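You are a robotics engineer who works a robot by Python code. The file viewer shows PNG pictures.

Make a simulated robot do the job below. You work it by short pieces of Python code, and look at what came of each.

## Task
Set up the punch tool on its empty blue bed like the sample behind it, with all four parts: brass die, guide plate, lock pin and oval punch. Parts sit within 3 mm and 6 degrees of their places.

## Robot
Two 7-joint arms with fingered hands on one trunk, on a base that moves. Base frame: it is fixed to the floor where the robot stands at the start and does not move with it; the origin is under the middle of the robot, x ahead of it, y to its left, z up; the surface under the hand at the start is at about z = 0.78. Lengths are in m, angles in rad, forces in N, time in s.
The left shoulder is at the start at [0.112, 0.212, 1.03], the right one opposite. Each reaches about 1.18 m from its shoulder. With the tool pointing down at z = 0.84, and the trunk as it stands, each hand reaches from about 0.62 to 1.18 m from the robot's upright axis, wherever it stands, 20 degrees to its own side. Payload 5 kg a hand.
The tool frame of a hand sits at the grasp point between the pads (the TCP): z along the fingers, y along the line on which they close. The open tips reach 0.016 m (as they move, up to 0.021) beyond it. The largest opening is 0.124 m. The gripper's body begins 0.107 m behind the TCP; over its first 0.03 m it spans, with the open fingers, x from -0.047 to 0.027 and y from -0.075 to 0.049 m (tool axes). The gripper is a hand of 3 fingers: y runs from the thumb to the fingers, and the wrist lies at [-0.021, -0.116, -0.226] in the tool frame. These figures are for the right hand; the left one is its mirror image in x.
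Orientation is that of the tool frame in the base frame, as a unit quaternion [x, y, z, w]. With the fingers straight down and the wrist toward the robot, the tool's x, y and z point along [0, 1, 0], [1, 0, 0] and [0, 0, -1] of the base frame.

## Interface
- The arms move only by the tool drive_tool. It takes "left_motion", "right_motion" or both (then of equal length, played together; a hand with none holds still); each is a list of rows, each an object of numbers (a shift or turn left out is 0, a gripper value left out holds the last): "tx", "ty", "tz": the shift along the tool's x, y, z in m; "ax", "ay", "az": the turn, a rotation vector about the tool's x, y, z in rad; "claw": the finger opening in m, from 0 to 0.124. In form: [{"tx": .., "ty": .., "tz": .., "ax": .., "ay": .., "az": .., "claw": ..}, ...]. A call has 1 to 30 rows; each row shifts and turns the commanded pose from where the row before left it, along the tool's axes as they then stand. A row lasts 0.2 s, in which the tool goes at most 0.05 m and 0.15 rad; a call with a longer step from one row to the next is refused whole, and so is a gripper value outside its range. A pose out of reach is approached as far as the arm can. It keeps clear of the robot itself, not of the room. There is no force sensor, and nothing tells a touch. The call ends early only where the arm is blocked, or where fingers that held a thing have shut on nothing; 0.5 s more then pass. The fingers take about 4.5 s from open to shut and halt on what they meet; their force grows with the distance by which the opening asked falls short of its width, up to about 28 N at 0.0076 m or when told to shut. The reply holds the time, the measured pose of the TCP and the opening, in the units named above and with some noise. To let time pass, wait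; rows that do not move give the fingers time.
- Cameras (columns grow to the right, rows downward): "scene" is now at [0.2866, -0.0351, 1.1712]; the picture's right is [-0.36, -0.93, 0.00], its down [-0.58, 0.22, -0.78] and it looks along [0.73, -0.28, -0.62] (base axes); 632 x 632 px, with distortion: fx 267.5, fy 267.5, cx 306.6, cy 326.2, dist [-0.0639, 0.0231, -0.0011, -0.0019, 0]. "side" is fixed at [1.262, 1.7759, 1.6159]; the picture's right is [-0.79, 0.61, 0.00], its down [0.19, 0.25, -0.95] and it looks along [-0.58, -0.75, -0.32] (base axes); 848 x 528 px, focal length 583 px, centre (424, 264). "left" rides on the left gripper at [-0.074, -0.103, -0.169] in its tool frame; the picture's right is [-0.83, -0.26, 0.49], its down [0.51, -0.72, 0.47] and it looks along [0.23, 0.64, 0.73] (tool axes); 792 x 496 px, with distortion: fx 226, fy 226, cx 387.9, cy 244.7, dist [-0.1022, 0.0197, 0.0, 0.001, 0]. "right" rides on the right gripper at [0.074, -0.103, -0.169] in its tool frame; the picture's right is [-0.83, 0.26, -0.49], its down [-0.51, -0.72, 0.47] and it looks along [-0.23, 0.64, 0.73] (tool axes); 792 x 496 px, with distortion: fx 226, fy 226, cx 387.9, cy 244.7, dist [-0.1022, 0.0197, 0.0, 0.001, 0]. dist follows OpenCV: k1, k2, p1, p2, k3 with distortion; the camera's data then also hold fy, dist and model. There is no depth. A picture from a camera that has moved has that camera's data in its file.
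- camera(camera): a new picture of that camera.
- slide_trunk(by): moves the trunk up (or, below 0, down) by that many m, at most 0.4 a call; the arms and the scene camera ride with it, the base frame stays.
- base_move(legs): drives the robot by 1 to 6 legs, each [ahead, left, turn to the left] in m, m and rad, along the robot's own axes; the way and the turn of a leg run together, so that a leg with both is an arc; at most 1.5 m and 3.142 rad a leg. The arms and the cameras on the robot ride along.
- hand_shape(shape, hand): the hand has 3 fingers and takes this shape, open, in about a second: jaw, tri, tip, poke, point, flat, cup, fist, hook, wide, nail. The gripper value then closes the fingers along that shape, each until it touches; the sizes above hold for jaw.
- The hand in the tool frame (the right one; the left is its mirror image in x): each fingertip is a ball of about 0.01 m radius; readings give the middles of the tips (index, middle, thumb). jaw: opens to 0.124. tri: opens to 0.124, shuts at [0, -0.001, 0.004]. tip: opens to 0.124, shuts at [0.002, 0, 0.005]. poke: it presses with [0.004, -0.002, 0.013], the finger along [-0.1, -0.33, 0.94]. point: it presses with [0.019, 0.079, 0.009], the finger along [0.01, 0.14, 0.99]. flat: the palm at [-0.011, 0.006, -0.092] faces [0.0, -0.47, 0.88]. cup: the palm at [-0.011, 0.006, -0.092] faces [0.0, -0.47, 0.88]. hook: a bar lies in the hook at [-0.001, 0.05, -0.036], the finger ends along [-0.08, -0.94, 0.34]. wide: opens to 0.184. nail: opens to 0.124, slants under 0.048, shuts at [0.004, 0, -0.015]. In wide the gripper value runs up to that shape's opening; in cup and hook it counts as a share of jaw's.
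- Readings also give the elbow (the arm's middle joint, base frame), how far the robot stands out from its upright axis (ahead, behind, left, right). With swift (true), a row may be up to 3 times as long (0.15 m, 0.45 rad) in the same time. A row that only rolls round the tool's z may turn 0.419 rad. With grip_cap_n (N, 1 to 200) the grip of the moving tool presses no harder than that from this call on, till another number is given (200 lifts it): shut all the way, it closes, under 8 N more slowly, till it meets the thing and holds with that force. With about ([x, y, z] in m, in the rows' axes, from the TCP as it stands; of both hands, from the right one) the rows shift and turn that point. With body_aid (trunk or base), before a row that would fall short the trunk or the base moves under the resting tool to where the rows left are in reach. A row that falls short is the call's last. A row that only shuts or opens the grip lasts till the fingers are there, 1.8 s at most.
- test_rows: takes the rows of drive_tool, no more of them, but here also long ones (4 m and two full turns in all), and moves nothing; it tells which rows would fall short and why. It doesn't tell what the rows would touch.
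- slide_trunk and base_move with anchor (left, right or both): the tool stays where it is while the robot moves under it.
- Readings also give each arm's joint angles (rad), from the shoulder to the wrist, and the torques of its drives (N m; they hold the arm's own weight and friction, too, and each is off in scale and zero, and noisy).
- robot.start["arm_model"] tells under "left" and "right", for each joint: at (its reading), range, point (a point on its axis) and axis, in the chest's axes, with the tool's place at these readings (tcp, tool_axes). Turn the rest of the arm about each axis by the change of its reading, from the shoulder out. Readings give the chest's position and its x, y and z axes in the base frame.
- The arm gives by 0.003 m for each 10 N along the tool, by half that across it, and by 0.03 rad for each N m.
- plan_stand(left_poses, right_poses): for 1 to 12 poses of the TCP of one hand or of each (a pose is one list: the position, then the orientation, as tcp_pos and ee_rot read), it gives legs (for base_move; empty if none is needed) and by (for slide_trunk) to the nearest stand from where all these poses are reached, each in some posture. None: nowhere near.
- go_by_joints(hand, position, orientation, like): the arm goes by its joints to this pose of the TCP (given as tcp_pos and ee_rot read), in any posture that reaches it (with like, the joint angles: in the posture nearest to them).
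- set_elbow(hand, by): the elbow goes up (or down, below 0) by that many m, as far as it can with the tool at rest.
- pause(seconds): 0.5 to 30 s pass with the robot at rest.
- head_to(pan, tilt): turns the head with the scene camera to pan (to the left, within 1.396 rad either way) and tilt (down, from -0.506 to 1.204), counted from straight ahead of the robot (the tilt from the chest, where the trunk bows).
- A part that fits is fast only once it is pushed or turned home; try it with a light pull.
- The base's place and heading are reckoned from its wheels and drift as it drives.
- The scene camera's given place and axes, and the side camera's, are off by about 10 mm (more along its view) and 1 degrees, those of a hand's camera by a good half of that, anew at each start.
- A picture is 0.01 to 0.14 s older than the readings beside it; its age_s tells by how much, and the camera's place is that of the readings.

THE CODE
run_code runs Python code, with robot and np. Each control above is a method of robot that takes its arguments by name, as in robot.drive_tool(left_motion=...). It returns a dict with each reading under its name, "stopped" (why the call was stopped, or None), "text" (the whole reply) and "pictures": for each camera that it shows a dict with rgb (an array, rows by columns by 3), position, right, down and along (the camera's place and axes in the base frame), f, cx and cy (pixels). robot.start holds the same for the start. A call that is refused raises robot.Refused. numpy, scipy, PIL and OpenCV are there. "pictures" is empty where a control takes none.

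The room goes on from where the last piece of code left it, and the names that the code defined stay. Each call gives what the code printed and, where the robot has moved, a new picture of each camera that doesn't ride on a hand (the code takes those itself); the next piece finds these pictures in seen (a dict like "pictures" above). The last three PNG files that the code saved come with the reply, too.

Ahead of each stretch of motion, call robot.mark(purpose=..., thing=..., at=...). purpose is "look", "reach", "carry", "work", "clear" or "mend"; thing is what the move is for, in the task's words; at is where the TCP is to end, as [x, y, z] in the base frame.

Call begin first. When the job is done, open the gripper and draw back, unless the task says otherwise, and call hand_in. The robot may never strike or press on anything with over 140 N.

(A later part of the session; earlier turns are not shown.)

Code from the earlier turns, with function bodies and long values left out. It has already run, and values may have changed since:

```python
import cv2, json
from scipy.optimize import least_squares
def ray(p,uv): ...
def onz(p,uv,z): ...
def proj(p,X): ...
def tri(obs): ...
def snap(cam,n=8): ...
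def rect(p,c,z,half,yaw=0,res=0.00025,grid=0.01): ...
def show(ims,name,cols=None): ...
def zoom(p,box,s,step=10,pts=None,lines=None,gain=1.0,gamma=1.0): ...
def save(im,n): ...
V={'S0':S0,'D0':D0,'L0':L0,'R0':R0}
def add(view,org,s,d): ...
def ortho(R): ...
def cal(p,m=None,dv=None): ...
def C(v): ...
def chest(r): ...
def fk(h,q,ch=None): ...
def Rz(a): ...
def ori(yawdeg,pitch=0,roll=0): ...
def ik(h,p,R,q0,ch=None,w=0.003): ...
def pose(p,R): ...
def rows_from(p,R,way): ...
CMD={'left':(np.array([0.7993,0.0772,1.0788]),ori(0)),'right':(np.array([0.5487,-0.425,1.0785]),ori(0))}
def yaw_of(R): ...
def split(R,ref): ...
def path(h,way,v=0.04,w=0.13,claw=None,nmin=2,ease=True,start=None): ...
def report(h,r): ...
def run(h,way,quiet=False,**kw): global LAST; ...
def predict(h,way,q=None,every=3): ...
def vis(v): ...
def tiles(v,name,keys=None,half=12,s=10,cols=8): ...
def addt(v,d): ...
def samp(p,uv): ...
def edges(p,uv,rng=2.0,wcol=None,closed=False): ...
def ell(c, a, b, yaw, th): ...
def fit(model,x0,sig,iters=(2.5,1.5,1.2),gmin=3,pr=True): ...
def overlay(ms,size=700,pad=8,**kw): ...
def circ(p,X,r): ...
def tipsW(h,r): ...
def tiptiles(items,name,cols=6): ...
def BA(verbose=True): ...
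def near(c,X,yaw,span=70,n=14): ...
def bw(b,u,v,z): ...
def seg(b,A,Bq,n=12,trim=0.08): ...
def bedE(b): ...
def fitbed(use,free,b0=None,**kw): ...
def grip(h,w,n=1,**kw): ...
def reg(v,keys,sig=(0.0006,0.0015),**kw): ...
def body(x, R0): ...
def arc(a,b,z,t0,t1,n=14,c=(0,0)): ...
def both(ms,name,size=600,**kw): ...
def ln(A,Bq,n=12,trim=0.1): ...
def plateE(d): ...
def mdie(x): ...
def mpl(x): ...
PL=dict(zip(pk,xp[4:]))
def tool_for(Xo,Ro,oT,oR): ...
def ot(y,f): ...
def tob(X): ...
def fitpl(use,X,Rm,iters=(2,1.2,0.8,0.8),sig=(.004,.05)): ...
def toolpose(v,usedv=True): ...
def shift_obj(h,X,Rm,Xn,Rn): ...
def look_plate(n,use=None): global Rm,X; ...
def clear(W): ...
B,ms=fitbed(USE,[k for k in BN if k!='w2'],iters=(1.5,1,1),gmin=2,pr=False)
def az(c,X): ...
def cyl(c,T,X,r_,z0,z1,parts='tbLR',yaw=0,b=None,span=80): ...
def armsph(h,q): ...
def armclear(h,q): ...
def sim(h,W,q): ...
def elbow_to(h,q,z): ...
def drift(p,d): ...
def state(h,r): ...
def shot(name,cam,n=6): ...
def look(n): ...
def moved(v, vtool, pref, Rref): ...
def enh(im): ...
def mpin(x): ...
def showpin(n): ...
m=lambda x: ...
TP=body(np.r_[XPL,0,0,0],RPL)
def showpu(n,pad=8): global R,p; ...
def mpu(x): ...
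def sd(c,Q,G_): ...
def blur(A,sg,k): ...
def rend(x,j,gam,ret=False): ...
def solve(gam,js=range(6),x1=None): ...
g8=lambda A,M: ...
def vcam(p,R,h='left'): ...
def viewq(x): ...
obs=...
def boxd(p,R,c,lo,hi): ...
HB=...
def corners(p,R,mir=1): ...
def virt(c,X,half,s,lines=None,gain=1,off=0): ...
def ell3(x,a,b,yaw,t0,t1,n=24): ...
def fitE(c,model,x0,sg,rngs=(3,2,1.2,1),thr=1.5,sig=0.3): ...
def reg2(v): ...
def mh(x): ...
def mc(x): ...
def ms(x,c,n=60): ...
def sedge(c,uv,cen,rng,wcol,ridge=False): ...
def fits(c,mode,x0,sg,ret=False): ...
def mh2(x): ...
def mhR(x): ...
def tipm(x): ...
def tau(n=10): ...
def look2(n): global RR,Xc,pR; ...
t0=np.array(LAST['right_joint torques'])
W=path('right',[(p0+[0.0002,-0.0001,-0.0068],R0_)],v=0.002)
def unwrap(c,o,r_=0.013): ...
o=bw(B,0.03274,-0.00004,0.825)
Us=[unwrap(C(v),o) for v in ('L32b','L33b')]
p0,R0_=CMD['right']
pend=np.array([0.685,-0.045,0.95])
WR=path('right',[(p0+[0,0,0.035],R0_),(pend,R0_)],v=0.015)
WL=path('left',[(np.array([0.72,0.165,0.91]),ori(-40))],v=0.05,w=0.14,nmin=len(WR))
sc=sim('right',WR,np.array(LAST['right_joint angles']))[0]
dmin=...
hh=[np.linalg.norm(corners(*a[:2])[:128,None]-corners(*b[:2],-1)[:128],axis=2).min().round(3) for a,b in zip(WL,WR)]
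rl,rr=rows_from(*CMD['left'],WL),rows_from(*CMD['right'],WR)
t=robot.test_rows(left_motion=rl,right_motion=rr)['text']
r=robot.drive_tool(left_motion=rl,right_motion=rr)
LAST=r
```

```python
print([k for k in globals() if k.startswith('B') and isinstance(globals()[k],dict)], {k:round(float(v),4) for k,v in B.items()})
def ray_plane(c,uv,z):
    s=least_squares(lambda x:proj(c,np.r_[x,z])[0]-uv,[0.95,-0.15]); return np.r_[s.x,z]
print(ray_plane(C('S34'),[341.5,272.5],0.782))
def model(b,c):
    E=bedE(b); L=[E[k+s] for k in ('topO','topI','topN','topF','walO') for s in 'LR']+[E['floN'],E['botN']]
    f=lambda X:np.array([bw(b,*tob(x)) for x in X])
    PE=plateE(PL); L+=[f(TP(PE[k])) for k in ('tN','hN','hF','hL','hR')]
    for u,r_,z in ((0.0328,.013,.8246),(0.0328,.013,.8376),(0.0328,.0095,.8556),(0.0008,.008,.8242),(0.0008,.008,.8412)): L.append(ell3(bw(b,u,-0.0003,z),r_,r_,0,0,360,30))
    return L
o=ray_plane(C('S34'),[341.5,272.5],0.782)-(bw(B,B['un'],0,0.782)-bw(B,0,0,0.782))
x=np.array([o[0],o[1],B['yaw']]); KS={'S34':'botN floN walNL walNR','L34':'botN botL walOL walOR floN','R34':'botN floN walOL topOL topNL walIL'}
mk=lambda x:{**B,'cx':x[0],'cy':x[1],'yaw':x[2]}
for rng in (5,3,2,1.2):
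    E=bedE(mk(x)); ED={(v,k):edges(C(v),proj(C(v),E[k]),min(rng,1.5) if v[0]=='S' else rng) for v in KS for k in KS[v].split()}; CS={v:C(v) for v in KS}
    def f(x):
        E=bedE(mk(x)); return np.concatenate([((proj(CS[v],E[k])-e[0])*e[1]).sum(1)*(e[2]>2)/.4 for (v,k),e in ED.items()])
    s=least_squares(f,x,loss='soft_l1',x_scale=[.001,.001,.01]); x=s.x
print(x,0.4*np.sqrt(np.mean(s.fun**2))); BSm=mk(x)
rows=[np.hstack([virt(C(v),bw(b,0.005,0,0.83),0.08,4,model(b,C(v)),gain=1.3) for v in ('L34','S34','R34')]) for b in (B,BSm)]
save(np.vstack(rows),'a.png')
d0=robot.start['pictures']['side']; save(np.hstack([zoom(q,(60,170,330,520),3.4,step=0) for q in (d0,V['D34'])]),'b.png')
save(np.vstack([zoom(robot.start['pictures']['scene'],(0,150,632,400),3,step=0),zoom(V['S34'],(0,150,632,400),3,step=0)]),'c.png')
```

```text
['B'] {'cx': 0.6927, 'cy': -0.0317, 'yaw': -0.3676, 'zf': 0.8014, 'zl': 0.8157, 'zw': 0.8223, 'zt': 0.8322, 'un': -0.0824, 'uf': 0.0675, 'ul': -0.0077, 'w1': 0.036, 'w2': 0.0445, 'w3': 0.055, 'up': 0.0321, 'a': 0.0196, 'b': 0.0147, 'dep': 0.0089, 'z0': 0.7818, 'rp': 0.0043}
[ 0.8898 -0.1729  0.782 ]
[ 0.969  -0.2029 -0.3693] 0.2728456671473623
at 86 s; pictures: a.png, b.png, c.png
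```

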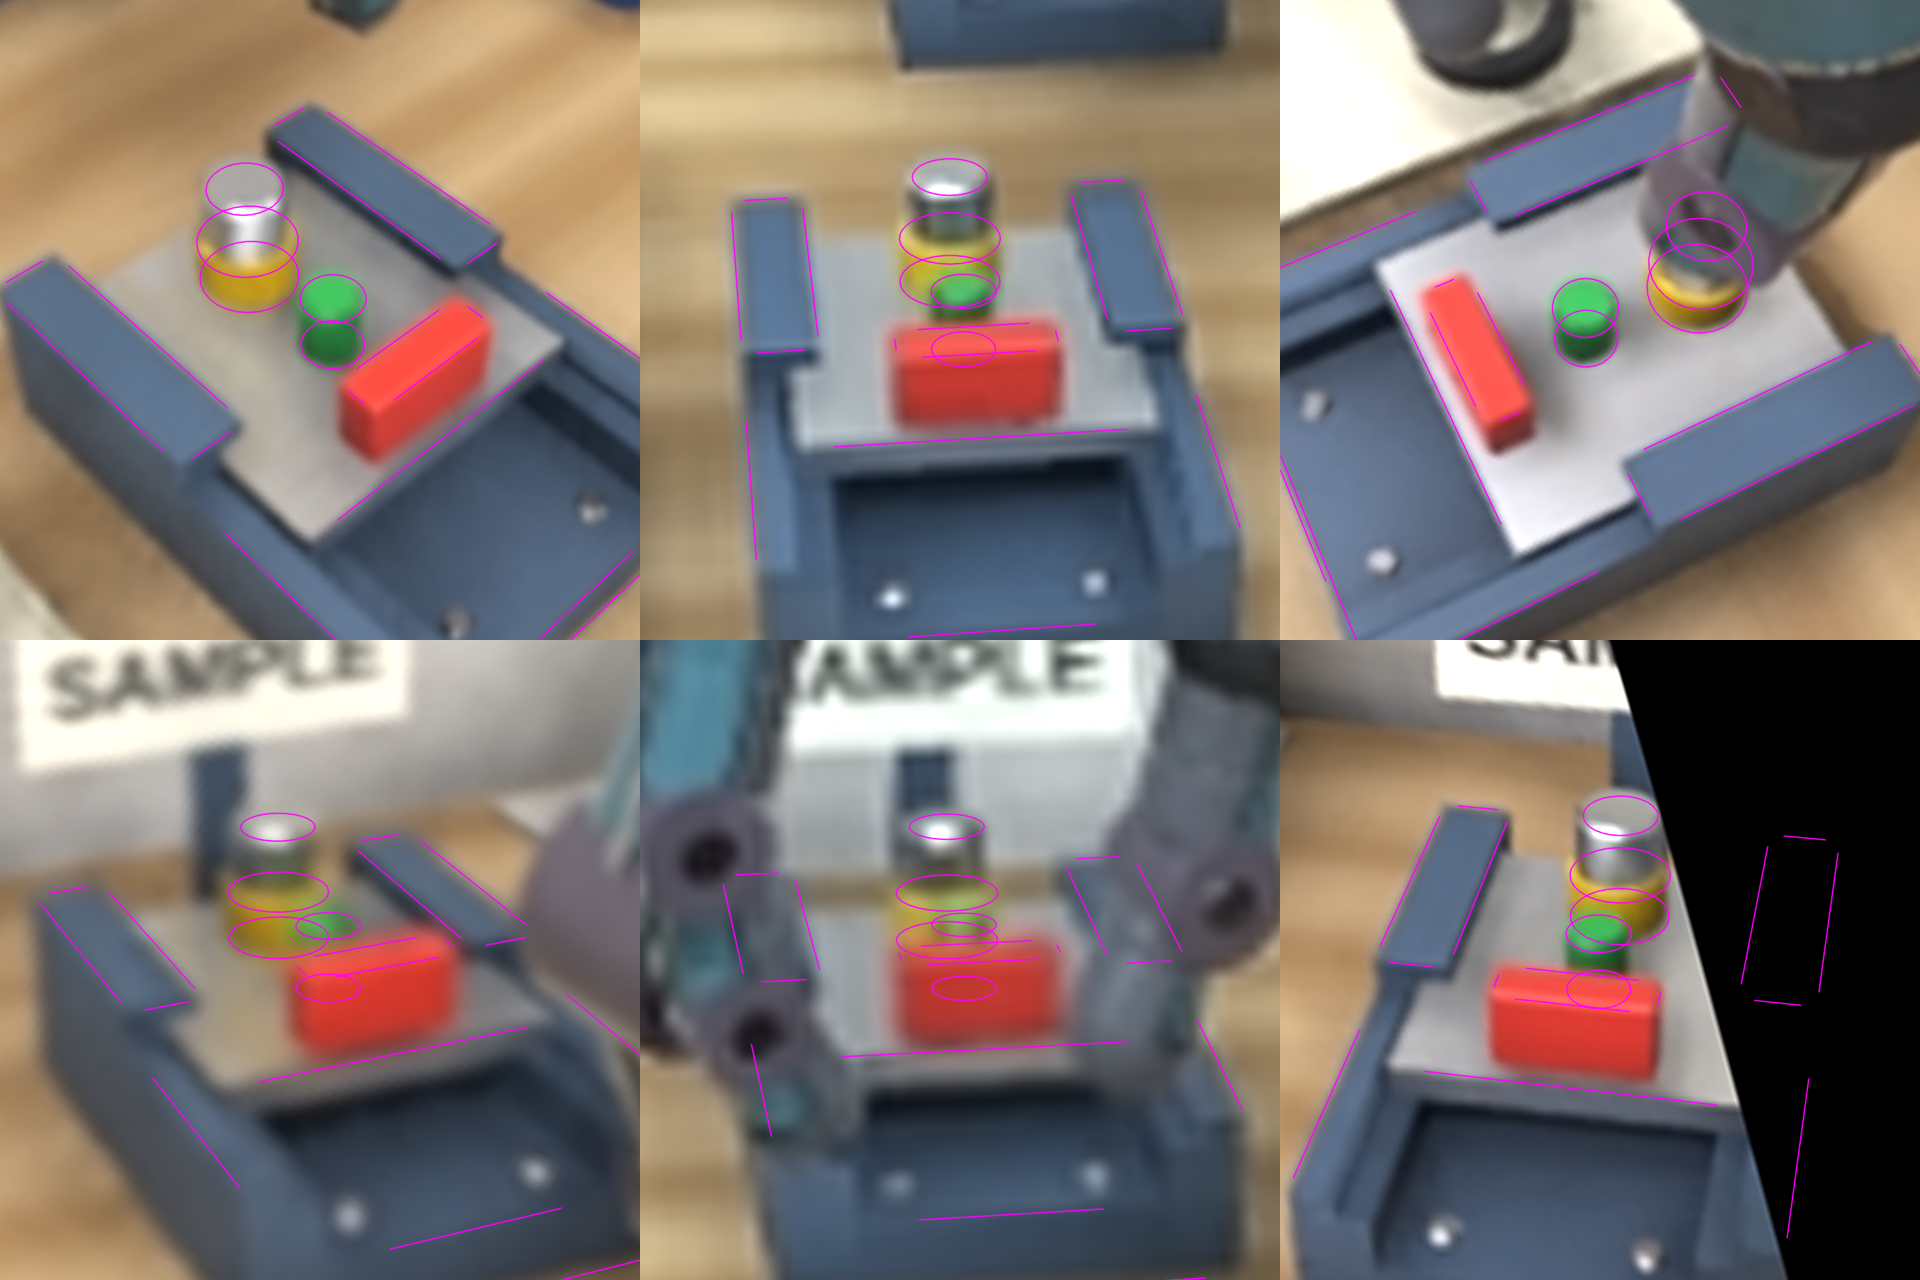

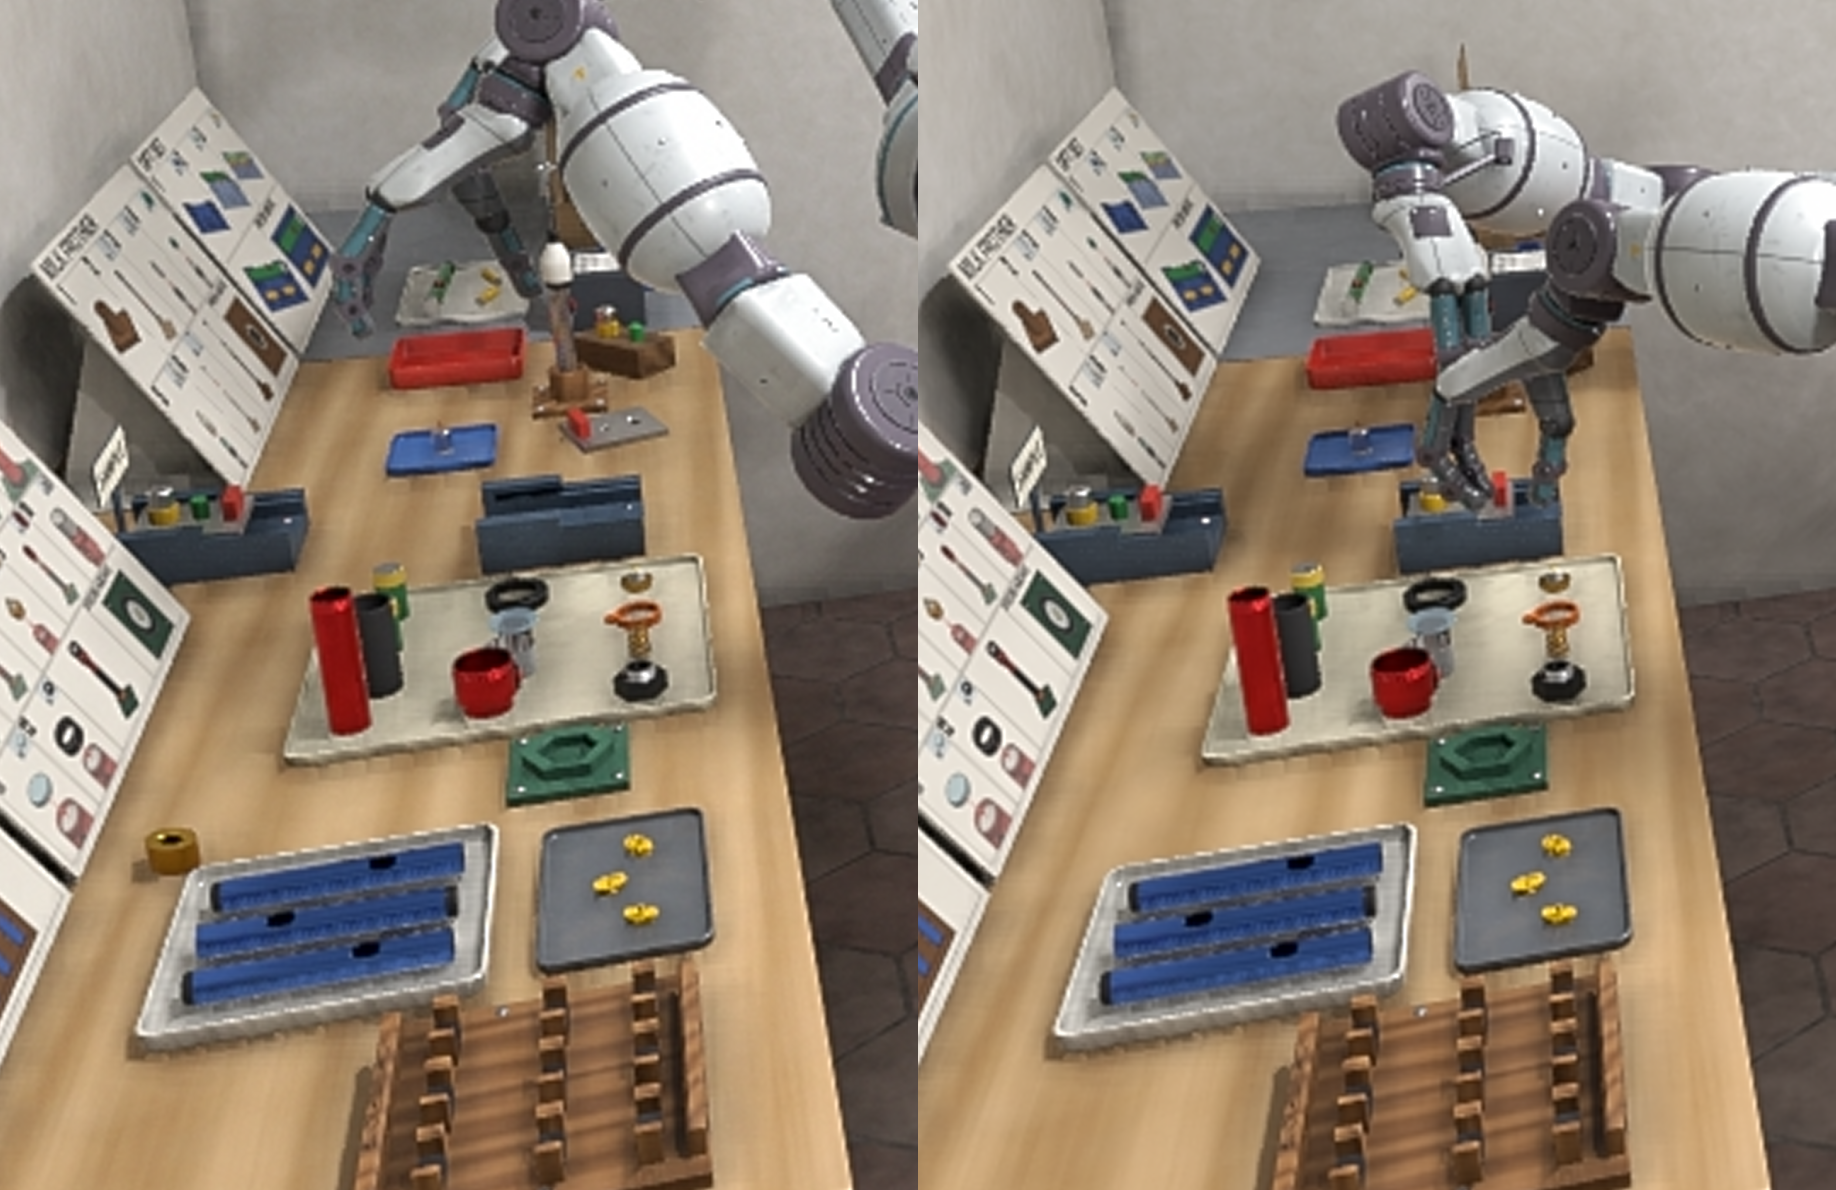

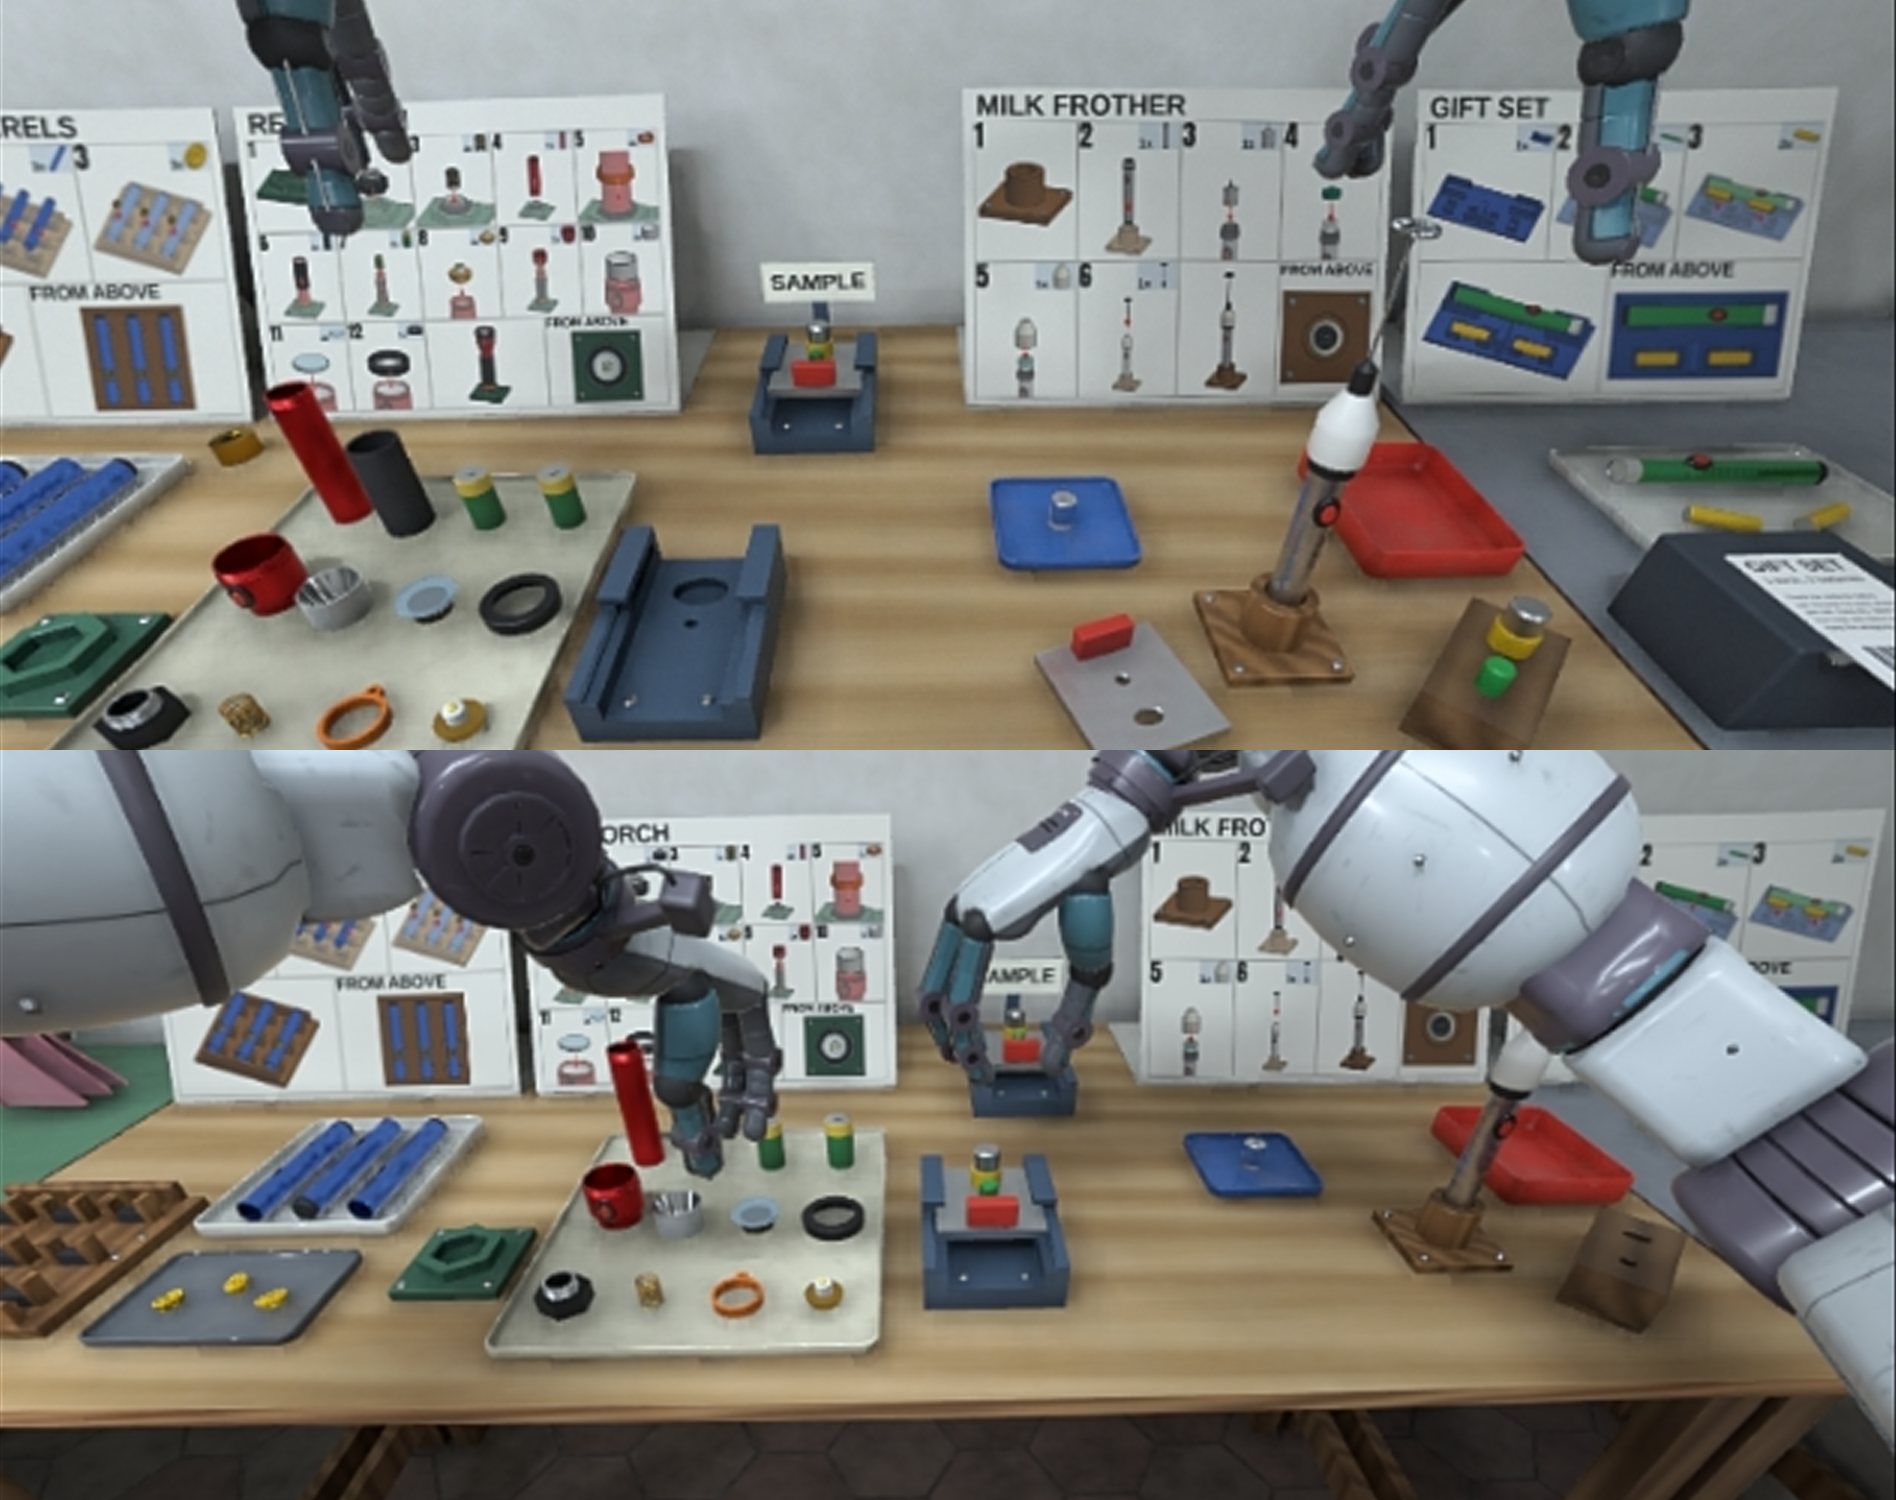

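Request:
hand_in()

```text
Handed in.
```

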